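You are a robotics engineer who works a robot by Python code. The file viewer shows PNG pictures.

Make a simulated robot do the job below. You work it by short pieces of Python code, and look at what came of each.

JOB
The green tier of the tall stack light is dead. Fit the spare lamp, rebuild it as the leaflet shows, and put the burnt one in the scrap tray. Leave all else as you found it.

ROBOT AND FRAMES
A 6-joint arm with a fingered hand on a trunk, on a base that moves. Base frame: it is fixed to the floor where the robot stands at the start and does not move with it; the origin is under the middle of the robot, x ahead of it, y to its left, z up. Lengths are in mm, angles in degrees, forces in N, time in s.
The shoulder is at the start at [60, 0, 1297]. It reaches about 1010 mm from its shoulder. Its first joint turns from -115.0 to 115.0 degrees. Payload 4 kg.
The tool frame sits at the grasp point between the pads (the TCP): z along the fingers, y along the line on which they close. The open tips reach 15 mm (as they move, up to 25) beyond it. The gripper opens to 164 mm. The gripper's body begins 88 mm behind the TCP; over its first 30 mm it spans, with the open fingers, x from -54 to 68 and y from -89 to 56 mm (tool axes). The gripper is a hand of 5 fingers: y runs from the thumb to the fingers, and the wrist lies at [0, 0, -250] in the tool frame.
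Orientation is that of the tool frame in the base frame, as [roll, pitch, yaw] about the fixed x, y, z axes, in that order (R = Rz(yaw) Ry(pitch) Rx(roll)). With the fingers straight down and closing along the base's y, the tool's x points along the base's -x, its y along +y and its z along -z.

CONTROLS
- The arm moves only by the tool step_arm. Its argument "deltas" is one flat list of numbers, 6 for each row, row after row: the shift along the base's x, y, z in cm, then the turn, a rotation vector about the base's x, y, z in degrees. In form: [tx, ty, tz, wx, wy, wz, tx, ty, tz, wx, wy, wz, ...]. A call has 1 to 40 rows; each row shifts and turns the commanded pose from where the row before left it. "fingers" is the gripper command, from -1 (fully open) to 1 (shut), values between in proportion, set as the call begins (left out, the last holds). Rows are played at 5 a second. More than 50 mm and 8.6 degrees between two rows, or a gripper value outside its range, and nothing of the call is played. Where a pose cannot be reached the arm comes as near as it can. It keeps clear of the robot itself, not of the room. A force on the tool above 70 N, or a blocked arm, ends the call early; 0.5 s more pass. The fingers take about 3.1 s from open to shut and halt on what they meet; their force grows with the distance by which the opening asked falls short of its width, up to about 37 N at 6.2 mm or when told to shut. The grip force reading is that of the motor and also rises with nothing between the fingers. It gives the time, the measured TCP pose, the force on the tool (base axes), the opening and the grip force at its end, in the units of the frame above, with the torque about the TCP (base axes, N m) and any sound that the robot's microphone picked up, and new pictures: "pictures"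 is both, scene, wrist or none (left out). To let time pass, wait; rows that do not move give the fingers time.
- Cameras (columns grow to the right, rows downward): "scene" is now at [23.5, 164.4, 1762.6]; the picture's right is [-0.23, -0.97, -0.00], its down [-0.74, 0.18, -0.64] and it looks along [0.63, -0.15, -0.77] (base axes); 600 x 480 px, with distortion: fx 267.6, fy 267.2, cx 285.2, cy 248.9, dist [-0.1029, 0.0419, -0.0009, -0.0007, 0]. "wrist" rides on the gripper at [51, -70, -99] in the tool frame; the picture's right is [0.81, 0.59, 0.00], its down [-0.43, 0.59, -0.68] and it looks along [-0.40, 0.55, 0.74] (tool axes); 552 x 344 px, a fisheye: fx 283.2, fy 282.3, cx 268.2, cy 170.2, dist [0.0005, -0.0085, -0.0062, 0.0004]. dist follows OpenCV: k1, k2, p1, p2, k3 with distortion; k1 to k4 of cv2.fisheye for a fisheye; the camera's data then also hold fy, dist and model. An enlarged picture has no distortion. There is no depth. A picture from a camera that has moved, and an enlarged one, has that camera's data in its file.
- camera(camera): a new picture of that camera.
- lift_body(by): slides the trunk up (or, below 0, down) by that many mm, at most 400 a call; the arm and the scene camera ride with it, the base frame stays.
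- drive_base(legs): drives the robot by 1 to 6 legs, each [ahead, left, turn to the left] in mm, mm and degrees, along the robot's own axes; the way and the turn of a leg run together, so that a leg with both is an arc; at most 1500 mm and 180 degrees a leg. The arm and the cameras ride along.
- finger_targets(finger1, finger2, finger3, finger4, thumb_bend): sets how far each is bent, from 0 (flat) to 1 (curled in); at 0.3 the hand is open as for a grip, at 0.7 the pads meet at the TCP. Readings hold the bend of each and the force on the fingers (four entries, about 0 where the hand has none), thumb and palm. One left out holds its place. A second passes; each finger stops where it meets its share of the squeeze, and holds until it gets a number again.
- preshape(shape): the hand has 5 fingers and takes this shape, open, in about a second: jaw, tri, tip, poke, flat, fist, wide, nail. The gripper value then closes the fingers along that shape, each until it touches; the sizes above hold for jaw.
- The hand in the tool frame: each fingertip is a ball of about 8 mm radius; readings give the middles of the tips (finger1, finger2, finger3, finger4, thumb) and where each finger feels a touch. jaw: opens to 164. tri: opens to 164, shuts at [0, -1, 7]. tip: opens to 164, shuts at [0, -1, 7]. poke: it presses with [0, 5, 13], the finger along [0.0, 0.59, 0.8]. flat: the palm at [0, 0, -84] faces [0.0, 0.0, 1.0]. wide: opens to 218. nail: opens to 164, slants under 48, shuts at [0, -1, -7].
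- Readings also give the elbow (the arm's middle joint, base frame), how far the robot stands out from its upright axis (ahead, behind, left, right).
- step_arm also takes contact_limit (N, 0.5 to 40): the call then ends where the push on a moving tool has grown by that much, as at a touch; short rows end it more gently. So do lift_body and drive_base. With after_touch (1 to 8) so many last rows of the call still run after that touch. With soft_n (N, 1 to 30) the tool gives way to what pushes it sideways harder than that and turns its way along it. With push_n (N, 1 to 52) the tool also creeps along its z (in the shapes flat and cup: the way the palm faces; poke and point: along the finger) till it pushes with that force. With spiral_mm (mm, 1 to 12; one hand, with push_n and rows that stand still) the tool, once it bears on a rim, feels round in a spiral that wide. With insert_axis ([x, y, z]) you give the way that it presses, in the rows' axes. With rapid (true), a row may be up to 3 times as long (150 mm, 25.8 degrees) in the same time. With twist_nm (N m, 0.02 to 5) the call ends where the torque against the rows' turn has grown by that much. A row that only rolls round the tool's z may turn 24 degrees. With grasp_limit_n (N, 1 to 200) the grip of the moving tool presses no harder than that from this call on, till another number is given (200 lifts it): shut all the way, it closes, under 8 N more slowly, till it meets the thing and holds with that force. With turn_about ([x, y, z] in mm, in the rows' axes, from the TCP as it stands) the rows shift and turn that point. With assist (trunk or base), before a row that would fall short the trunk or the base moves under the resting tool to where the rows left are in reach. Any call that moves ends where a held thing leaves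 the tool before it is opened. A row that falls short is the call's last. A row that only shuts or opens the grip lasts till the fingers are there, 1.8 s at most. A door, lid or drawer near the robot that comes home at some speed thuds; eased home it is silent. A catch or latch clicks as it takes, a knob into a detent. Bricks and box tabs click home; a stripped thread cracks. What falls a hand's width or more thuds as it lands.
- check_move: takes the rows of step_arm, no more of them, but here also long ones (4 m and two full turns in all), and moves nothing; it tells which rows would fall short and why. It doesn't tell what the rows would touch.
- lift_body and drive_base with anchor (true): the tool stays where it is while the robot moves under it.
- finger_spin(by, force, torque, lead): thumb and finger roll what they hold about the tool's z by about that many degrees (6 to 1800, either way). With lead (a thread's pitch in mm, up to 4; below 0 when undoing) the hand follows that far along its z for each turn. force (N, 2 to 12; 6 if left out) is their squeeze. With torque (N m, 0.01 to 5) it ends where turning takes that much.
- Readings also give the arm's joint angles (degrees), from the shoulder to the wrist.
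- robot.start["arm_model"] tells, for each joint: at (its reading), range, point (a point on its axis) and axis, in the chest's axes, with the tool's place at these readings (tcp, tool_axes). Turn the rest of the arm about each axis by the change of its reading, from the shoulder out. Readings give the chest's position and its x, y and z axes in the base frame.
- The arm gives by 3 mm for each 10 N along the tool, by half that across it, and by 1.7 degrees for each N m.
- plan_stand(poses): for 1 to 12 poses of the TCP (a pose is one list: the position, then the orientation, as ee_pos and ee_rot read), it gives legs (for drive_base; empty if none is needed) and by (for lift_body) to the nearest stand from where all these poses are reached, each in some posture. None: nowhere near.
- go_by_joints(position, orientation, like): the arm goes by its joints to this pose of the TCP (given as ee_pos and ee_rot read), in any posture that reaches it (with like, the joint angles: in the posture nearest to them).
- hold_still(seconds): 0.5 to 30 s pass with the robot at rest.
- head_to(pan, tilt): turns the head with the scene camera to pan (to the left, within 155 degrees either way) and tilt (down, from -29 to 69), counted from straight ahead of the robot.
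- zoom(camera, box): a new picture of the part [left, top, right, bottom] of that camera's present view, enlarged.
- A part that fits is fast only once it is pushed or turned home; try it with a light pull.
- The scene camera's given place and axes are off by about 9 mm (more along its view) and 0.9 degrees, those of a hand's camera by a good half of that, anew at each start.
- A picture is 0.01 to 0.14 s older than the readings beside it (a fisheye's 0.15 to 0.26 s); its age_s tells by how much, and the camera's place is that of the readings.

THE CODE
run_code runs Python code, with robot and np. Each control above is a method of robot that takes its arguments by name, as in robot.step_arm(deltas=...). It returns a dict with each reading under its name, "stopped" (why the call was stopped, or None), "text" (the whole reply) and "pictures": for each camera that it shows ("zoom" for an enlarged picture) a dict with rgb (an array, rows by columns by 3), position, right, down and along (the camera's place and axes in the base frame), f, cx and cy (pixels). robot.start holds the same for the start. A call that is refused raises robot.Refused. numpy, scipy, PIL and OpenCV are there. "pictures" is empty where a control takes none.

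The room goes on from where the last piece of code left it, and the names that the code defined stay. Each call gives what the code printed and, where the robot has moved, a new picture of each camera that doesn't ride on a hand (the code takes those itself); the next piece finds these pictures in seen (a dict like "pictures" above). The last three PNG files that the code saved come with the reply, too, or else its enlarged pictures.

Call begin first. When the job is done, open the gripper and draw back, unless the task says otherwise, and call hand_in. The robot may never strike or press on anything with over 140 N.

Request:
begin()

```text
The code runs in /workdir/runs/start0.
time: 0.0
ee_pos: [246.2, -456.8, 1123.8]
ee_rot: [-179.9, 0.0, 180.0]
wrist_force: [-0.1, 0.1, -0.3]
torque: [0.01, -0.02, 0.03]
gripper_width: 164.0
finger_force: 0.1
shape: jaw
bend: [0.3, 0.3, 0.3, 0.3, 0.3]
finger forces: [0.1, 0.0, 0.0, 0.0, 0.0, 0.1]
fingertips: [[85.4, -28.3, 7.4], [53.0, 74.4, 6.4], [-52.7, 72.8, 6.6], [-84.7, -27.7, 7.4], [0.4, -89.2, 7.8]]
joint angles: [67.7, 21.0, 0.0, 110.3, 0.0, 48.7, -157.7]
elbow: [121.1, -151.9, 1610.5]
trunk travel left (down, up): [-825.0, 165.0]
robot x, y, heading: [2.0, -1.2, 0.2]
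stands out: [344.0, 308.0, 308.0, 555.0]
chest position: [0.6, -0.9, 1296.6]
chest axes: [[1.0, 0.0, -0.0003], [0.0, 1.0, 0.0008], [0.0003, -0.0008, 1.0]]
head pan, tilt: [-13.4, 49.9]
at 0 s; pictures: scene
```

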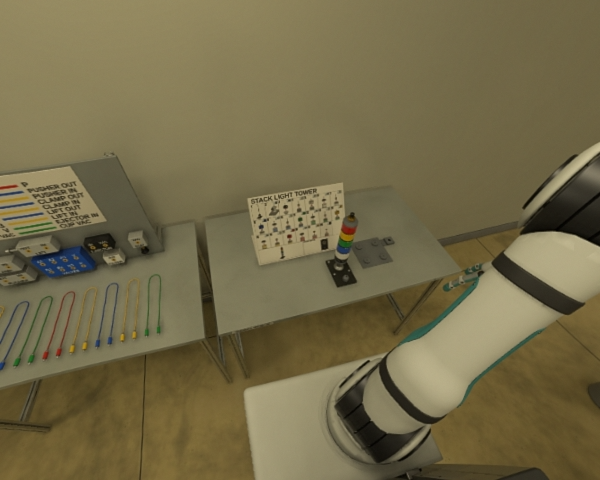

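```python
print(robot.start.keys())
print(robot.start['arm_model'])
from PIL import Image
r=robot.zoom(camera='scene',box=[240,175,360,271]); Image.fromarray(r['pictures']['zoom']['rgb']).save('a.png')
print({k:v for k,v in r['pictures']['zoom'].items() if k!='rgb'}, r['pictures']['zoom']['rgb'].shape)
r=robot.zoom(camera='scene',box=[310,205,410,295]); Image.fromarray(r['pictures']['zoom']['rgb']).save('b.png')
r=robot.camera(camera='wrist'); Image.fromarray(r['pictures']['wrist']['rgb']).save('c.png')
print({k:v for k,v in r['pictures']['wrist'].items() if k!='rgb'})
```

```text
dict_keys(['stopped', 'text', 'time', 'ee_pos', 'ee_rot', 'wrist_force', 'torque', 'gripper_width', 'finger_force', 'shape', 'bend', 'finger forces', 'fingertips', 'joint angles', 'elbow', 'trunk travel left (down, up)', 'robot x, y, heading', 'stands out', 'chest position', 'chest axes', 'head pan, tilt', 'pictures', 'arm_model'])
{'at': [67.74, 20.99, 0.0, 110.27, -0.01, 48.74, -157.73], 'range': [[-112.0, 112.0], [-18.0, 155.0], [0.0, 0.0], [2.0, 147.0], [-164.0, 164.0], [-81.0, 81.0], [-172.0, 172.0]], 'point': [[59.6, 0.9, -99.7], [59.6, 1.0, 0.3], [73.9, -34.0, 99.2], [121.1, -149.4, 315.9], [167.7, -263.2, 260.0], [246.1, -454.6, 78.8], [246.1, -454.6, 8.8]], 'axis': [[0.0003, -0.0008, -1.0], [0.9255, 0.3789, 0.0], [0.0, 0.0, 0.0], [0.9255, 0.3789, 0.0], [0.285, -0.6962, -0.6589], [0.9254, 0.3789, -0.0001], [0.0003, -0.0009, -1.0]], 'slides': [False, False, False, False, False, False, False], 'tcp': [246.1, -454.8, -171.2], 'tool_axes': [[-1.0, 0.0, -0.0003], [0.0, 1.0, -0.0009], [0.0003, -0.0009, -1.0]]}
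{'position': array([  23.5,  164.4, 1762.6]), 'right': array([-2.314e-01, -9.729e-01, -7.000e-04]), 'down': array([-0.7445,  0.1775, -0.6435]), 'along': array([ 0.6262, -0.1484, -0.7654]), 'f': 1315.0, 'cx': 225.4, 'cy': 368.9, 'age_s': 0.027} (479, 600, 3)
{'position': array([ 195.2, -526.6, 1224.2]), 'right': array([-8.088e-01,  5.881e-01, -2.000e-04]), 'down': array([0.4328, 0.5955, 0.6768]), 'along': array([ 0.3981,  0.5473, -0.7361]), 'f': 283.2, 'cx': 268.2, 'cy': 170.2, 'fy': 282.3, 'dist': array([ 0.0005, -0.0085, -0.0062,  0.0004]), 'model': 'fisheye', 'age_s': 0.236}
at 0 s; pictures: a.png, b.png, c.png
```

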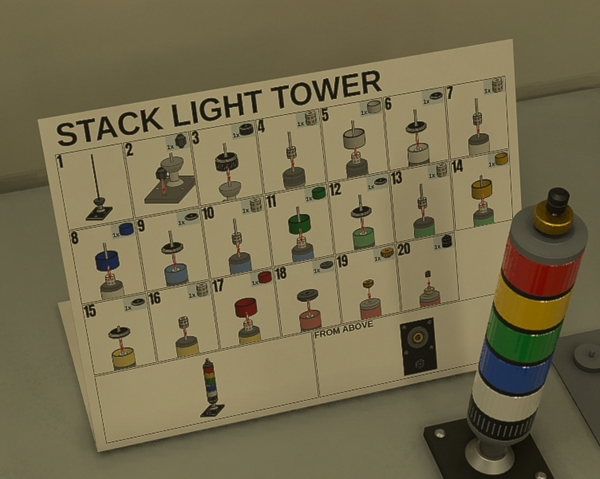

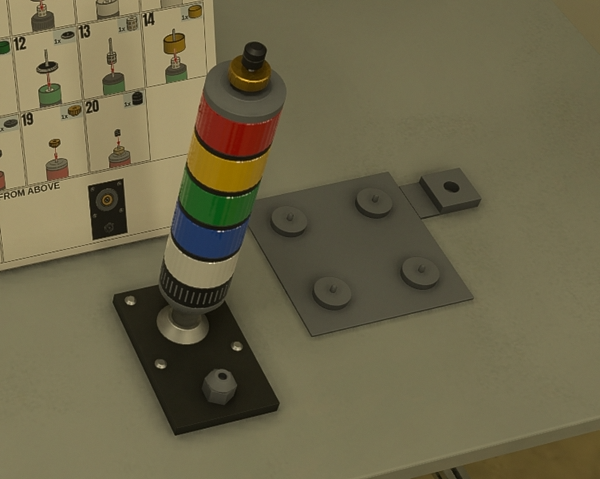

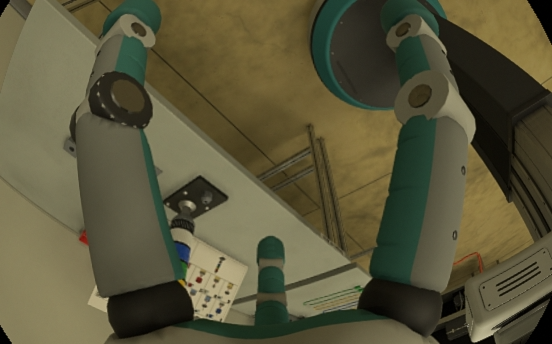

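```python
def Z(box,name,cam='scene'):
    r=robot.zoom(camera=cam,box=box); p=r['pictures']['zoom']; Image.fromarray(p['rgb']).save(name); return p
Z([245,190,305,238],'a.png');Z([290,182,350,230],'b.png');Z([340,170,480,290],'c.png')
```

```text
at 0 s; pictures: a.png, b.png, c.png
```

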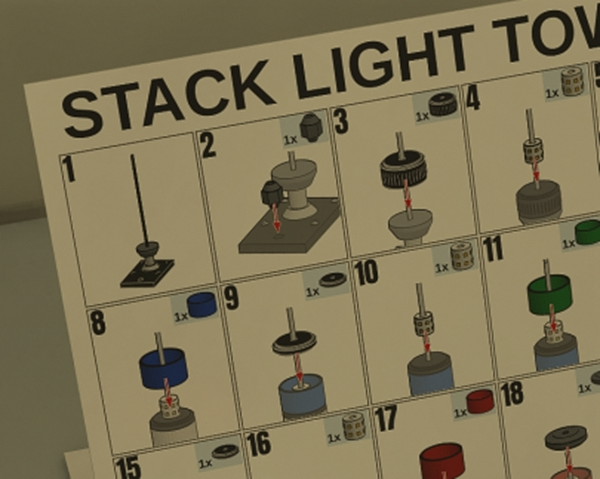

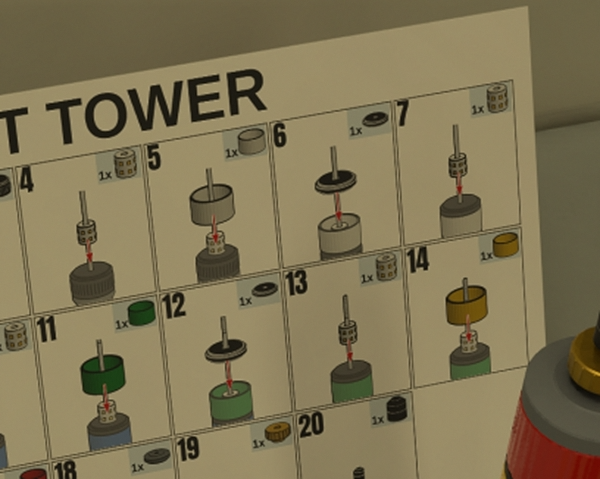

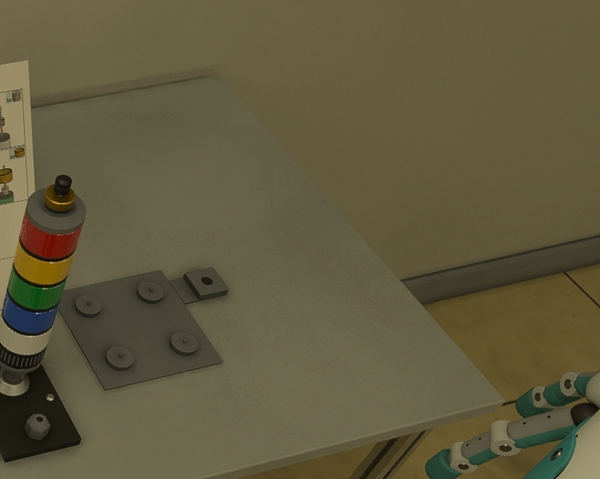

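```python
p1=Z([0,100,250,344],'a.png','wrist'); Z([250,220,310,268],'b.png'); Z([290,212,350,260],'c.png')
print({k:v for k,v in p1.items() if k!='rgb'})
```

```text
{'position': array([ 195.2, -526.6, 1224.2]), 'right': array([-8.088e-01,  5.881e-01, -2.000e-04]), 'down': array([0.4328, 0.5955, 0.6768]), 'along': array([ 0.3981,  0.5473, -0.7361]), 'f': 217.9, 'cx': 467.1, 'cy': 84.5, 'age_s': 0.236}
at 0 s; pictures: a.png, b.png, c.png
```

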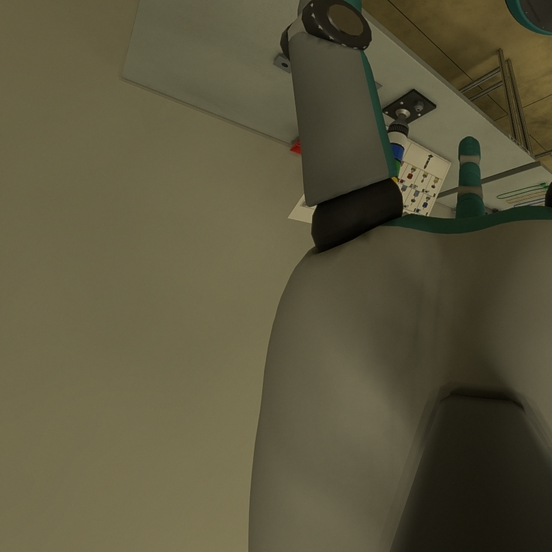

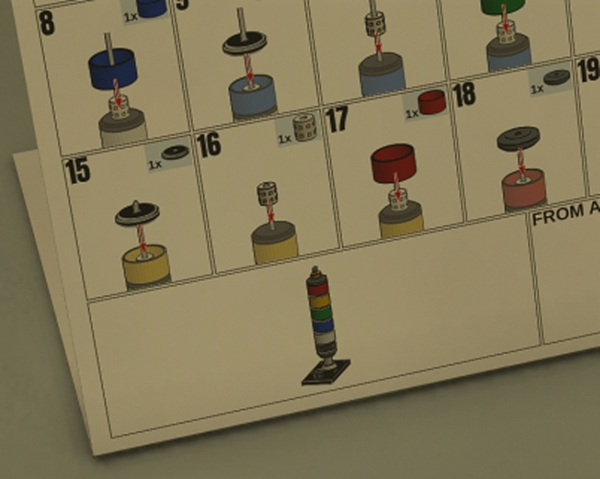

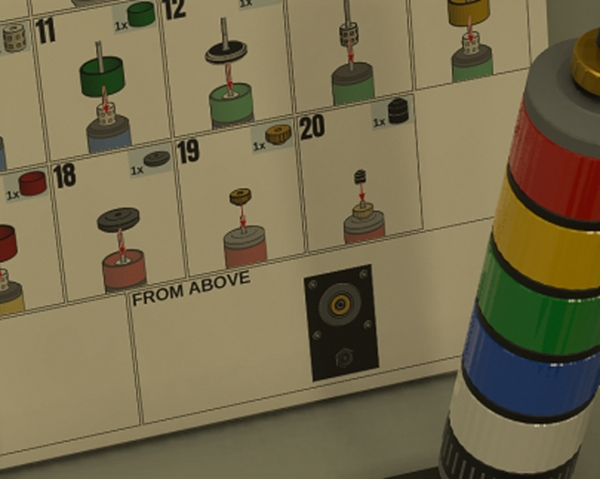

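```python
import cv2, json
from scipy.spatial.transform import Rotation as Rot
SC=dict(fx=267.6,fy=267.2,cx=285.2,cy=248.9,dist=np.array([-0.1029,0.0419,-0.0009,-0.0007,0]))
def ray(p,u,v):
    if p.get('model')=='fisheye':
        K=np.array([[p['f'],0,p['cx']],[0,p['fy'],p['cy']],[0,0,1]])
        x,y=cv2.fisheye.undistortPoints(np.array([[[u,v]]],float),K,np.array(p['dist'],float))[0,0]
    elif 'dist' in p:
        K=np.array([[p['f'],0,p['cx']],[0,p['fy'],p['cy']],[0,0,1]])
        x,y=cv2.undistortPoints(np.array([[[u,v]]],float),K,np.array(p['dist'],float))[0,0]
    else:
        x=(u-p['cx'])/p['f'];y=(v-p['cy'])/p['f']
    d=x*np.array(p['right'])+y*np.array(p['down'])+np.array(p['along'])
    return np.array(p['position'],float),d/np.linalg.norm(d)
def proj(p,X):
    X=np.atleast_2d(np.array(X,float))-np.array(p['position'])
    c=np.stack([X@p['right'],X@p['down'],X@p['along']],1)
    if p.get('model')=='fisheye':
        K=np.array([[p['f'],0,p['cx']],[0,p['fy'],p['cy']],[0,0,1]])
        return cv2.fisheye.projectPoints(c[None],np.zeros(3),np.zeros(3),K,np.array(p['dist'],float))[0][0]
    elif 'dist' in p:
        K=np.array([[p['f'],0,p['cx']],[0,p['fy'],p['cy']],[0,0,1]])
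        return cv2.projectPoints(c,np.zeros(3),np.zeros(3),K,np.array(p['dist'],float))[0][:,0]
    return np.stack([c[:,0]/c[:,2]*p['f']+p['cx'],c[:,1]/c[:,2]*p['f']+p['cy']],1)
def tri(rays):
    A=np.zeros((3,3));b=np.zeros(3)
    for o,d in rays:
        M=np.eye(3)-np.outer(d,d);A+=M;b+=M@o
    X=np.linalg.solve(A,b)
    return X,[float(np.linalg.norm(np.cross(X-o,d))) for o,d in rays]
def onz(p,u,v,z):
    o,d=ray(p,u,v);return o+d*(z-o[2])/d[2]
np.set_printoptions(precision=1,suppress=True)
ps=Z([310,205,410,295],'a.png')
pw=Z([140,160,250,250],'b.png','wrist')
print(seen.keys() if 'seen' in globals() else None, {k:v for k,v in robot.start['pictures']['scene'].items() if k!='rgb'})
```

```text
dict_keys(['scene']) {'position': array([  23.5,  164.4, 1762.6]), 'right': array([-0.2, -1. , -0. ]), 'down': array([-0.7,  0.2, -0.6]), 'along': array([ 0.6, -0.1, -0.8]), 'f': 267.6, 'cx': 285.2, 'cy': 248.9, 'fy': 267.2, 'dist': array([-0.1,  0. , -0. , -0. ,  0. ]), 'model': 'radial', 'age_s': 0.027}
at 0 s; pictures: a.png, b.png
```

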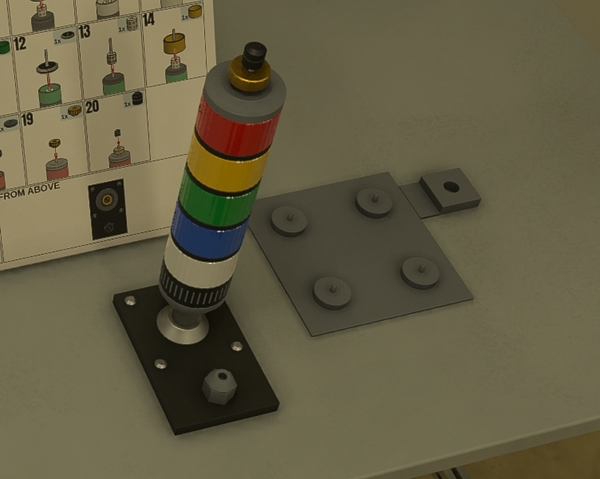

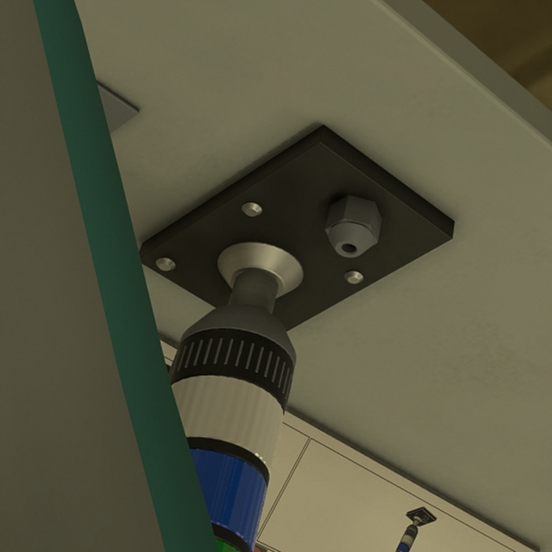

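```python
np.set_printoptions(precision=2,suppress=True)
for n,a,b in [('screw R',(237,346),(252,209)),('screw L',(160,364),(354,277)),('gland',(222,376),(348,248)),('cornerR',(279,403),(324,141)),('cornerL',(175,430),(452,238))]:
    print(n,tri([ray(ps,*a),ray(pw,*b)]))
z0=750
for n,a in [('foot',(183,324)),('peg1',(289,219)),('peg2',(374,201)),('peg3',(332,291)),('peg4',(421,271)),('hole',(452,186))]:
    print(n,onz(ps,*a,z0))
```

```text
screw R (array([ 619.24, -265.75,  802.92]), [2.133732419707098, 2.133732419707156])
screw L (array([ 618.03, -196.81,  800.71]), [2.347332948022213, 2.347332948022027])
gland (array([ 580.73, -232.89,  824.65]), [1.9892350068649474, 1.98923500686484])
cornerR (array([ 557.74, -277.72,  802.21]), [2.4753101887835802, 2.4753101887838054])
cornerL (array([ 556.89, -187.8 ,  797.94]), [1.2127799388854958, 1.2127799388853764])
foot [ 688.77 -252.44  750.  ]
peg1 [ 783.12 -396.45  750.  ]
peg2 [ 785.44 -486.29  750.  ]
peg3 [ 692.43 -399.57  750.  ]
peg4 [ 695.   -490.34  750.  ]
hole [ 785.77 -569.54  750.  ]
at 0 s; pictures: none, as the robot has not moved
```

```python
def Rm(rpy): return Rot.from_euler('xyz',rpy,degrees=True)
state={'r':robot.start}
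def upd(r):
    if 'ee_pos' in r: state['r']=r
    return r
def pose():
    r=state['r']; return np.array(r['ee_pos'],float),Rm(r['ee_rot'])
def brief(r):
    print('t',r['time'],'pos',r['ee_pos'],'rot',r['ee_rot'],'F',r['wrist_force'],'T',r['torque'],'w',r['gripper_width'],'ff',r['finger_force'],'stop',r['stopped'])
def rows_to(p,R=None,step=30,astep=6,p0=None,R0=None):
    c,Rc=pose()
    if p0 is not None: c=np.array(p0,float)
    if R0 is not None: Rc=R0
    d=np.array(p,float)-c
    w=np.zeros(3) if R is None else (R*Rc.inv()).as_rotvec(degrees=True)
    n=max(1,int(np.ceil(max(np.linalg.norm(d)/step,np.linalg.norm(w)/astep))))
    return [list(d/n/10)+list(w/n)]*n
def flat(rows): return [float(x) for r in rows for x in r]
def go(p,R=None,step=30,astep=6,quiet=False,**kw):
    rows=rows_to(p,R,step,astep)
    for i in range(0,len(rows),40):
        r=upd(robot.step_arm(deltas=flat(rows[i:i+40]),**kw))
        if r['stopped']: break
    if not quiet: brief(r)
    return r
def W(name=None,cam='wrist'):
    p=robot.camera(camera=cam)['pictures'][cam]
    if name: Image.fromarray(p['rgb']).resize((p['rgb'].shape[1]*2,p['rgb'].shape[0]*2),Image.LANCZOS).save(name)
    return p
print(robot.check_move(deltas=[0,0,18,0,0,0, 38,0,0,0,0,0])['text'])
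r=go([246,-457,1300]); r=go([630,-457,1300])
print(r['text'])
pw=W('a.png')
```

```text
would fall short: row 2 (row 2: joint 5 at its end (1 is at the shoulder); short by 131.0 mm and 1.0 degrees; the last pose is in reach with the trunk moved by 150.0 mm; with assist the robot looks for a place from which the rows are in reach)
fingertips at the last pose, as now bent (base frame): [[542.0, -484.0, 1298.0], [574.0, -383.0, 1298.0], [680.0, -383.0, 1298.0], [712.0, -484.0, 1298.0], [627.0, -546.0, 1298.0]]
t 1.6 pos [246.3, -456.0, 1301.0] rot [-179.9, 0.0, 180.0] F [-0.5, 0.1, -0.4] T [0.02, -0.01, 0.01] w 164.0 ff 0.1 stop None
t 4.7 pos [500.2, -456.0, 1298.8] rot [-179.6, 0.3, 179.9] F [1.2, 0.1, 1.1] T [-0.02, 0.0, -0.04] w 164.0 ff 0.0 stop None
time: 4.7
ee_pos: [500.2, -456.0, 1298.8]
ee_rot: [-179.6, 0.3, 179.9]
wrist_force: [1.2, 0.1, 1.1]
torque: [-0.02, 0.0, -0.04]
gripper_width: 164.0
finger_force: 0.0
shape: jaw
bend: [0.3, 0.3, 0.3, 0.3, 0.3]
finger forces: [0.0, 0.1, 0.0, 0.1, 0.0, 0.0]
fingertips: [[85.4, -28.3, 7.4], [53.0, 74.4, 6.4], [-52.7, 72.8, 6.6], [-84.7, -27.7, 7.4], [0.4, -89.2, 7.8]]
joint angles: [46.0, 32.9, 0.0, 65.8, 0.0, 80.8, -135.9]
elbow: [216.7, -160.4, 1570.6]
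out of reach, approached as far as the arm can: row 9 (row 9: joint 5 at its end (1 is at the shoulder); short by 11.0 mm and 1.0 degrees)
joints allow a turn about the tool's z of: [300.0, -30.0]
trunk travel left (down, up): [-825.0, 165.0]
robot x, y, heading: [2.0, -1.2, 0.2]
stands out: [598.0, 308.0, 308.0, 555.0]
chest position: [1.4, -2.3, 1297.4]
chest axes: [[1.0, 0.0, -0.0012], [0.0, 1.0, 0.0008], [0.0012, -0.0008, 1.0]]
head pan, tilt: [-13.4, 49.9]
at 5 s; pictures: scene, a.png
```

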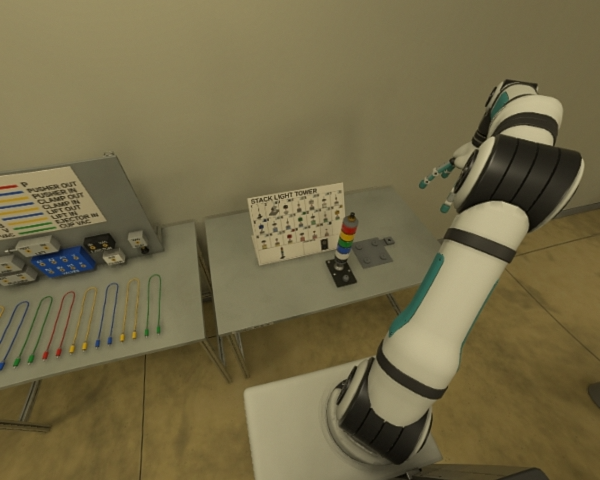

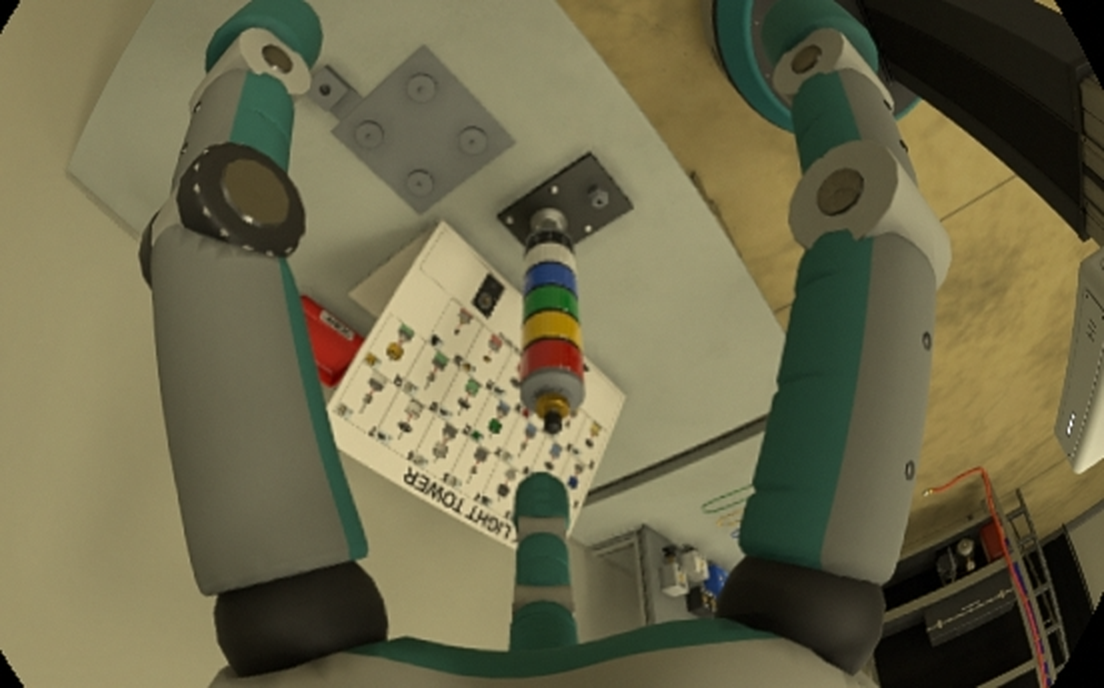

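```python
pw_a=pw
r=upd(robot.lift_body(by=160)); brief(r)
print(robot.check_move(deltas=[0,0,-20,0,0,0, 15,0,0,0,0,0])['text'])
r=go([500,-457,1250]); r=go([660,-457,1250])
print(r['joint angles'])
pw=W('a.png')
```

```text
t 7.2 pos [502.3, -455.2, 1458.6] rot [-179.6, 0.3, 179.9] F [-0.3, -0.1, -0.7] T [0.02, 0.01, 0.05] w 164.0 ff 0.1 stop None
every row is in reach
fingertips at the last pose, as now bent (base frame): [[566.0, -484.0, 1251.0], [598.0, -383.0, 1251.0], [704.0, -383.0, 1251.0], [736.0, -484.0, 1252.0], [651.0, -546.0, 1252.0]]
t 9.1 pos [499.6, -457.8, 1250.3] rot [-179.7, 0.2, 180.0] F [-0.4, -1.0, -0.7] T [-0.04, -0.02, 0.0] w 164.0 ff 0.1 stop None
t 10.8 pos [660.1, -455.9, 1250.2] rot [-179.6, 0.2, 179.9] F [0.3, 0.1, 0.8] T [0.01, -0.02, 0.01] w 164.0 ff 0.0 stop None
[37.3, 70.2, 0.0, 30.5, -0.1, 78.8, -127.2]
at 11 s; pictures: scene, a.png
```

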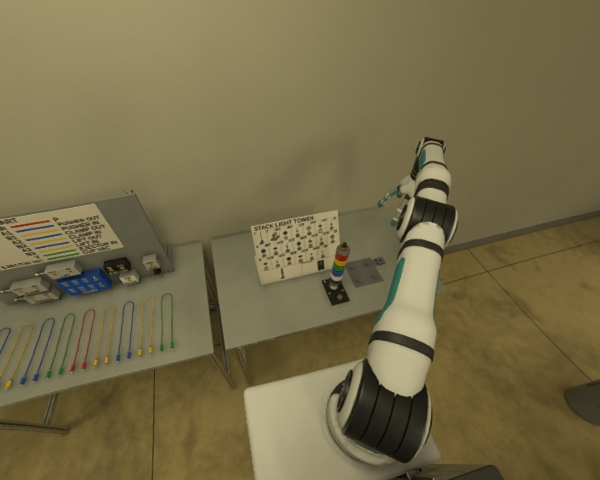

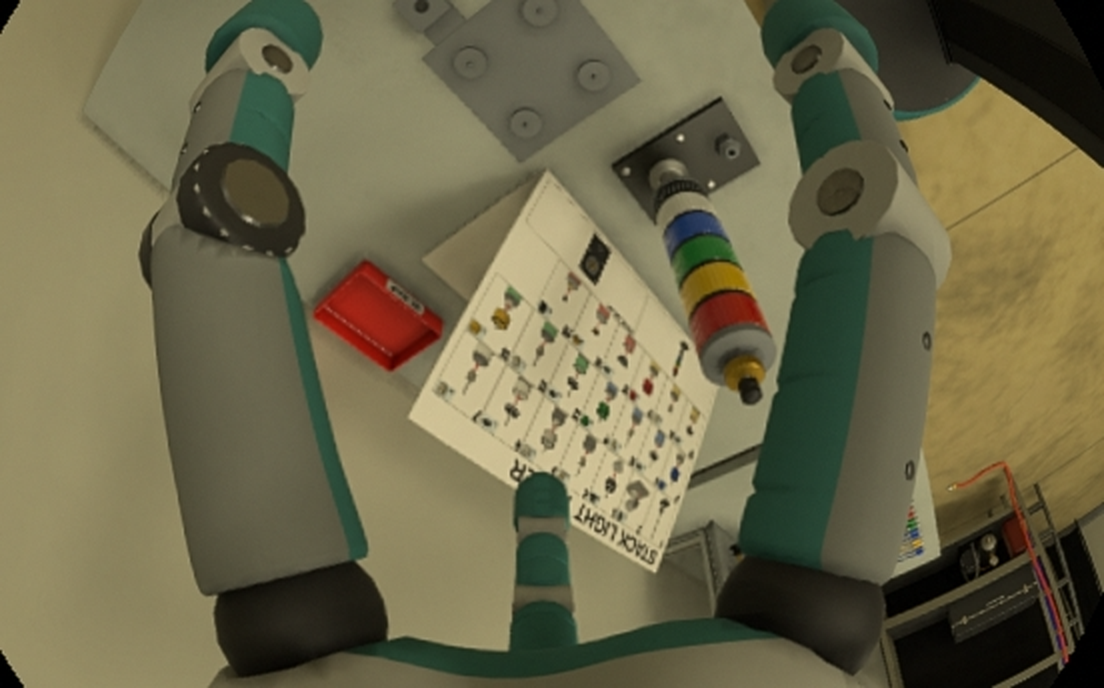

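```python
pw_b=pw
s0=robot.start['pictures']['scene']
for n,a in [('FL',(219,335)),('FR',(460,269)),('BL',(205,220)),('BR',(391,186)),('leafL',(259,265)),('leafR',(338,250))]:
    print(n,onz(s0,*a,790))
for n,a,b in [('leaf top R',(327,417),(408,416)),('leaf bot R',(443,221),(548,170)),('leaf back R',(349,295),(422,260)),('cap',(553,424),(751,394)),('peg a',(421,88),(540,9)),('peg b',(369,133),(469,62)),('peg c',(472,141),(594,75)),('peg d',(420,184),(526,123)),('hole',(324,89),(421,6))]:
    print(n,tri([ray(pw_a,a[0]/2,a[1]/2),ray(pw_b,b[0]/2,b[1]/2)]))
for a in [(366,260),(314,313),(391,370),(443,325)]:
    print('tray',onz(pw_b,a[0]/2,a[1]/2,815))
R0=Rm([180,0,180])
Rt=Rot.from_rotvec([0,-35,0],degrees=True)*R0
print(Rt.as_matrix())
rows=rows_to([840,-400,1280],Rt)
print(robot.check_move(deltas=flat(rows))['text'])
```

```text
FL [462.21 318.24 790.  ]
FR [ 511.78 -784.71  790.  ]
BL [1111.5   341.52  790.  ]
BR [1155.97 -765.08  790.  ]
leafL [753.96 113.22 790.  ]
leafR [ 754.3  -266.65  790.  ]
leaf top R (array([ 972.65, -254.18,  976.79]), [8.949645646496286, 8.949645646496784])
leaf bot R (array([ 756.43, -308.84,  788.09]), [0.64421127368167, 0.6442112736816182])
leaf back R (array([ 956.3 , -296.79,  773.88]), [0.8810803851445641, 0.8810803851445931])
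cap (array([ 651.54, -227.98, 1106.8 ]), [1.6246171103301028, 1.624617110330163])
peg a (array([ 659.37, -457.2 ,  794.95]), [0.19283532709147844, 0.19283532709150109])
peg b (array([ 750.04, -453.25,  779.9 ]), [0.6036034137947769, 0.6036034137947427])
peg c (array([ 655.85, -372.3 ,  795.61]), [0.45081952153713895, 0.4508195215372556])
peg d (array([ 742.16, -367.13,  791.74]), [0.06297401456528183, 0.06297401456534477])
hole (array([ 746.48, -529.79,  791.7 ]), [0.7271647346327201, 0.7271647346326179])
tray [ 985.51 -353.48  815.  ]
tray [1103.9 -340.2  815. ]
tray [1094.17 -205.66  815.  ]
tray [ 978.81 -223.53  815.  ]
[[-0.82  0.    0.57]
 [ 0.    1.    0.  ]
 [-0.57  0.   -0.82]]
every row is in reach
fingertips at the last pose, as now bent (base frame): [[774.0, -429.0, 1225.0], [800.0, -328.0, 1244.0], [887.0, -328.0, 1305.0], [913.0, -429.0, 1323.0], [843.0, -491.0, 1275.0]]
at 11 s; pictures: scene
```

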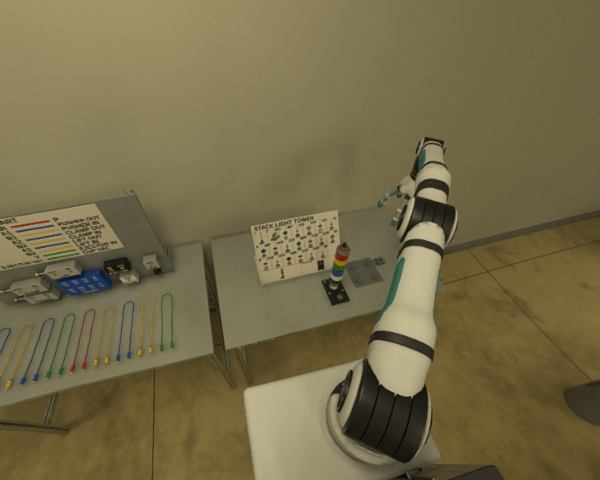

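```python
r=go([400,-457,1300])
r=upd(robot.head_to(pan=-50,tilt=69)); Image.fromarray(r['pictures']['scene']['rgb']).save('a.png')
r=upd(robot.head_to(pan=-120,tilt=60)); Image.fromarray(r['pictures']['scene']['rgb']).save('b.png')
r=upd(robot.head_to(pan=-13,tilt=55));
pw=W('c.png')
```

```text
t 13.2 pos [399.5, -458.1, 1300.0] rot [-179.6, 0.5, 180.0] F [-0.6, 0.0, 0.2] T [-0.02, 0.01, -0.03] w 164.0 ff 0.1 stop None
at 19 s; pictures: scene, a.png, b.png, c.png
```

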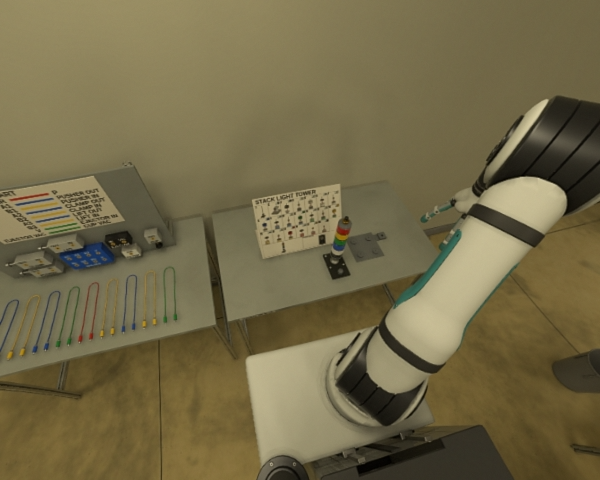

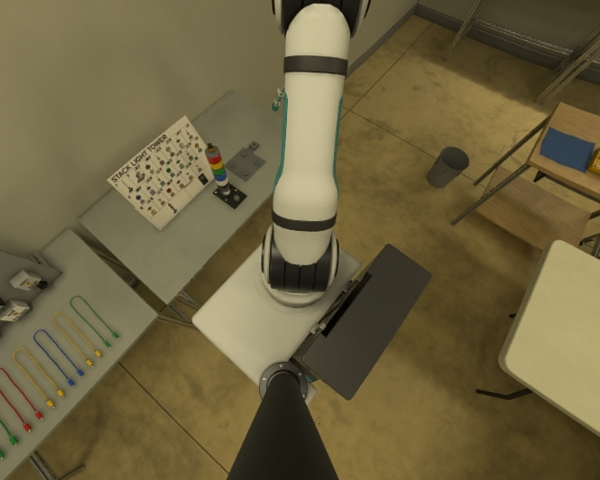

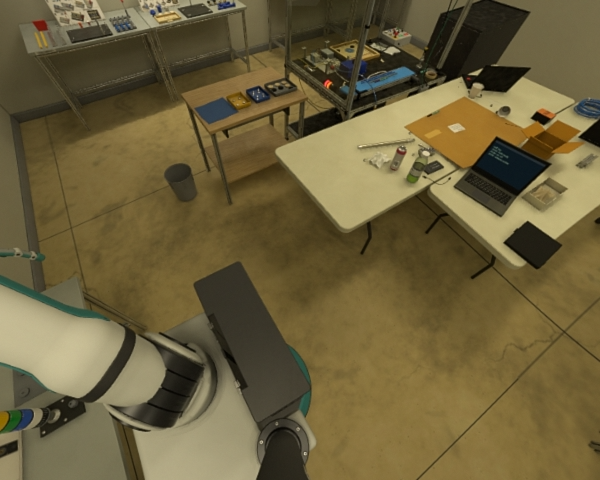

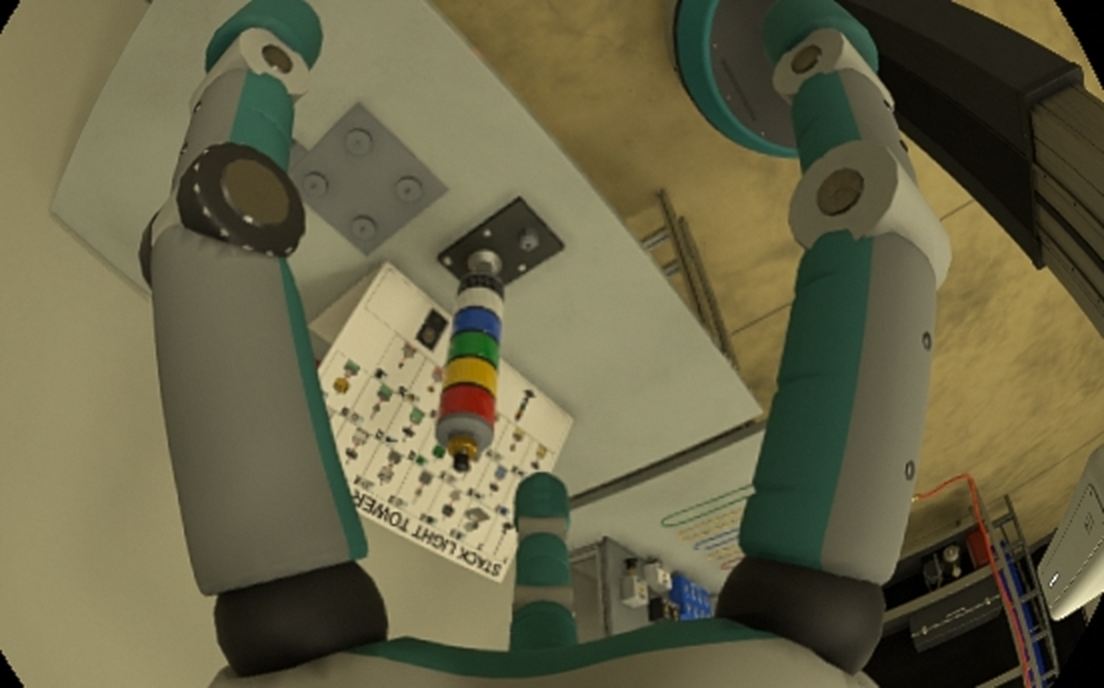

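```python
r=upd(robot.drive_base(legs=[[0,-400,0],[220,0,0]],contact_limit=15)); print(r['text'])
```

```text
time: 32.0
ee_pos: [622.3, -861.9, 1300.6]
ee_rot: [-179.6, 0.3, -180.0]
wrist_force: [0.2, -0.1, 0.4]
torque: [-0.03, 0.02, -0.03]
gripper_width: 164.0
finger_force: 0.1
shape: jaw
bend: [0.3, 0.3, 0.3, 0.3, 0.3]
finger forces: [0.0, 0.0, 0.1, 0.0, 0.1, 0.0]
fingertips: [[85.4, -28.3, 7.4], [53.0, 74.4, 6.4], [-52.7, 72.8, 6.6], [-84.7, -27.7, 7.4], [0.4, -89.2, 7.8]]
joint angles: [53.5, 29.6, 0.0, 94.2, 0.0, 55.7, -143.5]
elbow: [406.9, -569.2, 1745.9]
trunk travel left (down, up): [-983.0, 7.0]
robot x, y, heading: [223.9, -405.2, -0.1]
stands out: [497.0, 317.0, 308.0, 557.0]
chest position: [223.4, -405.3, 1455.1]
chest axes: [[1.0, 0.0008, -0.0012], [-0.0008, 1.0, 0.0008], [0.0012, -0.0008, 1.0]]
head pan, tilt: [-13.0, 55.0]
at 32 s; pictures: scene
```

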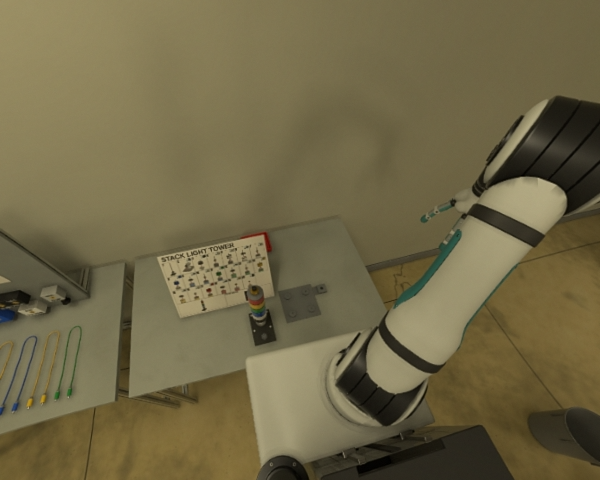

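```python
print(robot.check_move(deltas=flat(rows_to([700,-600,1230],R0)+rows_to([950,-420,1190],R0,p0=[700,-600,1230],R0=R0)))['text'])
r=go([700,-600,1230],R0); r=go([950,-420,1190],R0); print(r['joint angles'])
pw_c=W('a.png')
```

```text
every row is in reach
fingertips at the last pose, as now bent (base frame): [[865.0, -447.0, 1182.0], [897.0, -346.0, 1182.0], [1003.0, -346.0, 1182.0], [1035.0, -447.0, 1182.0], [950.0, -509.0, 1182.0]]
t 35.2 pos [700.5, -599.9, 1229.1] rot [-179.9, 0.2, -179.9] F [-0.4, 0.5, 0.3] T [0.0, -0.01, -0.01] w 164.0 ff 0.0 stop None
t 38.4 pos [950.2, -419.6, 1188.9] rot [179.9, -0.3, 179.9] F [0.5, 1.1, 0.2] T [0.01, -0.01, 0.01] w 164.0 ff 0.0 stop None
[1.5, 54.1, 0.0, 69.4, 0.3, 56.6, -91.4]
at 38 s; pictures: scene, a.png
```

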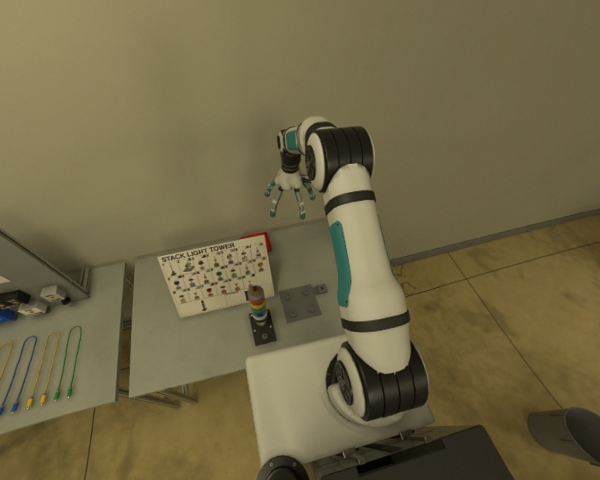

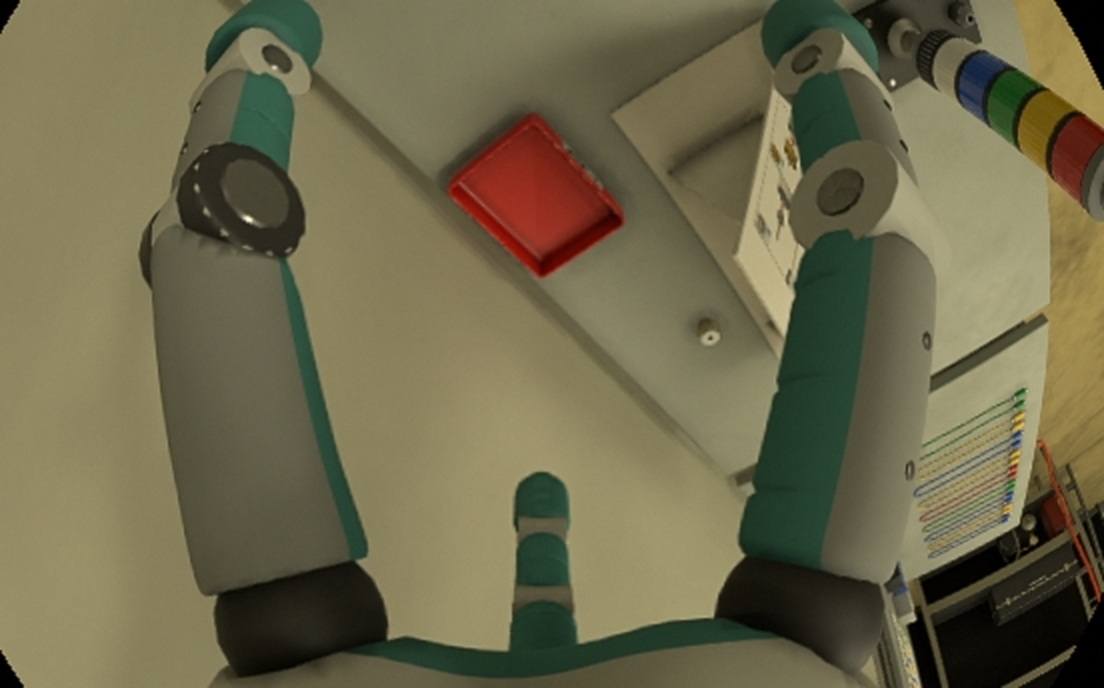

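```python
print(onz(pw_c,709/2,337/2,815))
zc=Z([324,136,384,196],'b.png','wrist')
r=go([985,-230,1190],R0); print(r['joint angles'])
pw_d=W('a.png')
```

```text
[989.62 -21.47 815.  ]
t 40.4 pos [985.8, -231.0, 1189.1] rot [-179.7, 0.1, 179.7] F [-0.1, -1.0, 0.6] T [0.03, 0.02, -0.01] w 164.0 ff 0.1 stop None
[-13.8, 64.9, 0.0, 49.0, -0.2, 65.9, -75.9]
at 40 s; pictures: scene, b.png, a.png
```

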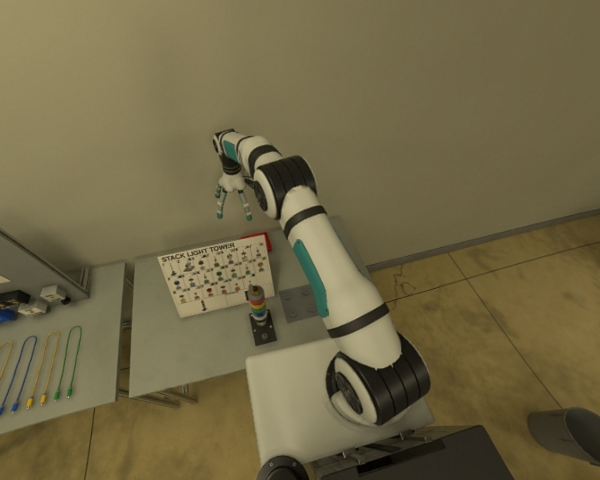

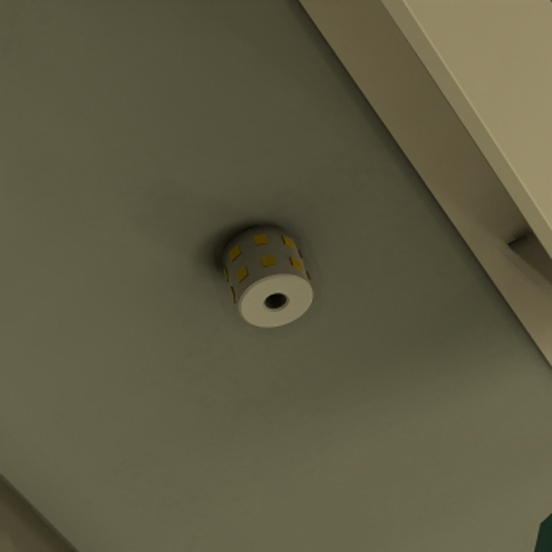

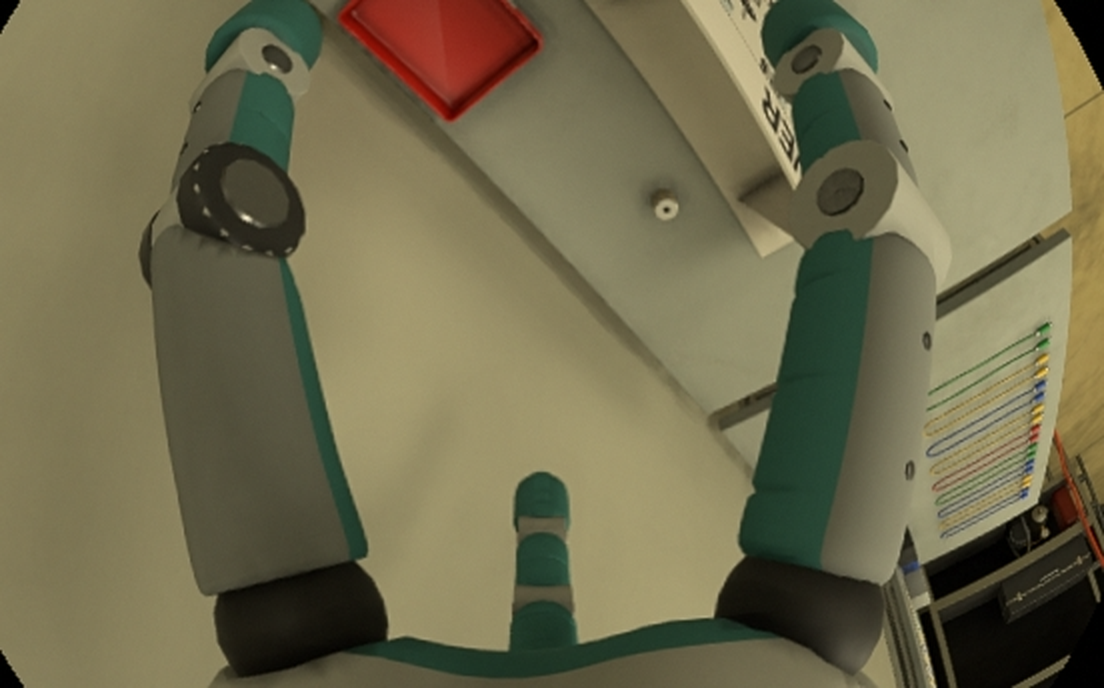

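```python
zd=Z([303,74,363,134],'b.png','wrist')
sc2=seen['scene']
zs=Z([140,215,330,365],'a.png')
print(tri([ray(pw_c,709/2,337/2),ray(pw_d,666/2,208/2)]))
for n,a,b in [('tray BL',(541,276),(451,121)),('tray FL',(624,218),(542,41)),('tray BR',(448,188),(339,18)),('table BL',(730,480),(708,421))]:
    print(n,tri([ray(pw_c,a[0]/2,a[1]/2),ray(pw_d,b[0]/2,b[1]/2)]))
print('leaf top R',tri([ray(pw_c,735/2,259/2),ray(pw_b,408/2,416/2),ray(s0,343.5,182.5)]))
print('leaf back R',onz(pw_c,611/2,112/2,790),'back L',onz(pw_d,762/2,256/2,790),'strut',onz(pw_d,738/2,199/2,790))
for a in [(320,15),(500,210),(700,410)]: print(onz(pw_d,a[0]/2,a[1]/2,790))
```

```text
(array([991.64, -10.39, 803.82]), [0.10501254365734694, 0.10501254365766095])
tray BL (array([1099.87, -204.52,  811.79]), [0.8087141008940916, 0.808714100893806])
tray FL (array([ 992.6 , -216.17,  814.83]), [0.7217755386232018, 0.7217755386229996])
tray BR (array([1109.59, -340.88,  813.41]), [1.7496972345549076, 1.74969723455512])
table BL (array([1104.65,  364.76,  771.13]), [2.417686967215782, 2.4176869672158654])
leaf top R (array([ 906.08, -306.01, 1059.89]), [3.113063485487271, 5.237822619026445, 3.2739151829140627])
leaf back R [ 946.41 -306.35  790.  ] back L [929.46 112.26 790.  ] strut [923.75  30.26 790.  ]
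[1131.11 -357.91  790.  ]
[1131.6   -96.85  790.  ]
[1100.31  309.86  790.  ]
at 40 s; pictures: b.png, a.png
```

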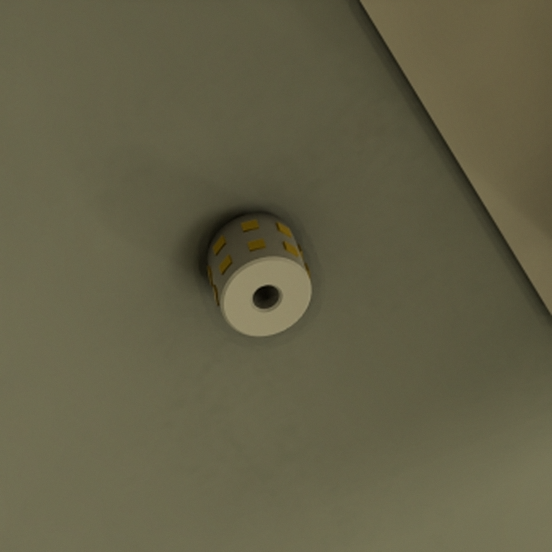

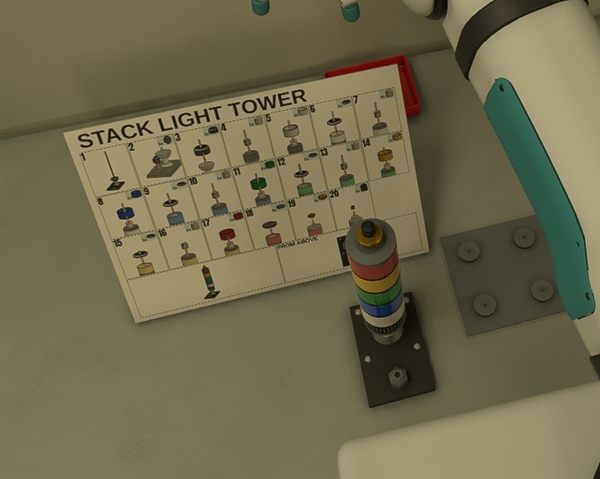

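```python
r=go([950,-480,1200],R0); r=go([720,-500,1150],R0); r=go([720,-490,930],R0)
pw_e=W('a.png')
def Zat(X,half,name=None,cam='wrist',p=None):
    if p is None: p=W(cam=cam)
    u,v=proj(p,X)[0]
    Wd,H=(552,344) if cam=='wrist' else (600,480)
    box=[max(0,u-half),max(0,v-half),min(Wd,u+half),min(H,v+half)]
    r=robot.zoom(camera=cam,box=[float(round(b)) for b in box]); z=r['pictures']['zoom']
    if name: Image.fromarray(z['rgb']).save(name)
    return z
z1=Zat([745,-453,795],40,'b.png',p=pw_e); z2=Zat([746,-530,795],40,'c.png',p=pw_e)
```

```text
t 43.2 pos [949.2, -478.9, 1201.4] rot [180.0, 0.1, -179.6] F [1.4, -0.1, -0.6] T [0.02, -0.03, -0.02] w 164.0 ff 0.1 stop None
t 45.3 pos [718.2, -499.3, 1150.7] rot [179.8, 0.0, 179.8] F [0.0, 0.8, -0.2] T [0.02, 0.01, 0.01] w 164.0 ff 0.1 stop None
t 47.3 pos [719.6, -490.1, 929.9] rot [179.9, -0.2, 179.9] F [-0.4, -0.1, 0.3] T [-0.01, 0.02, 0.03] w 164.0 ff 0.2 stop None
at 47 s; pictures: scene, a.png, b.png, c.png
```

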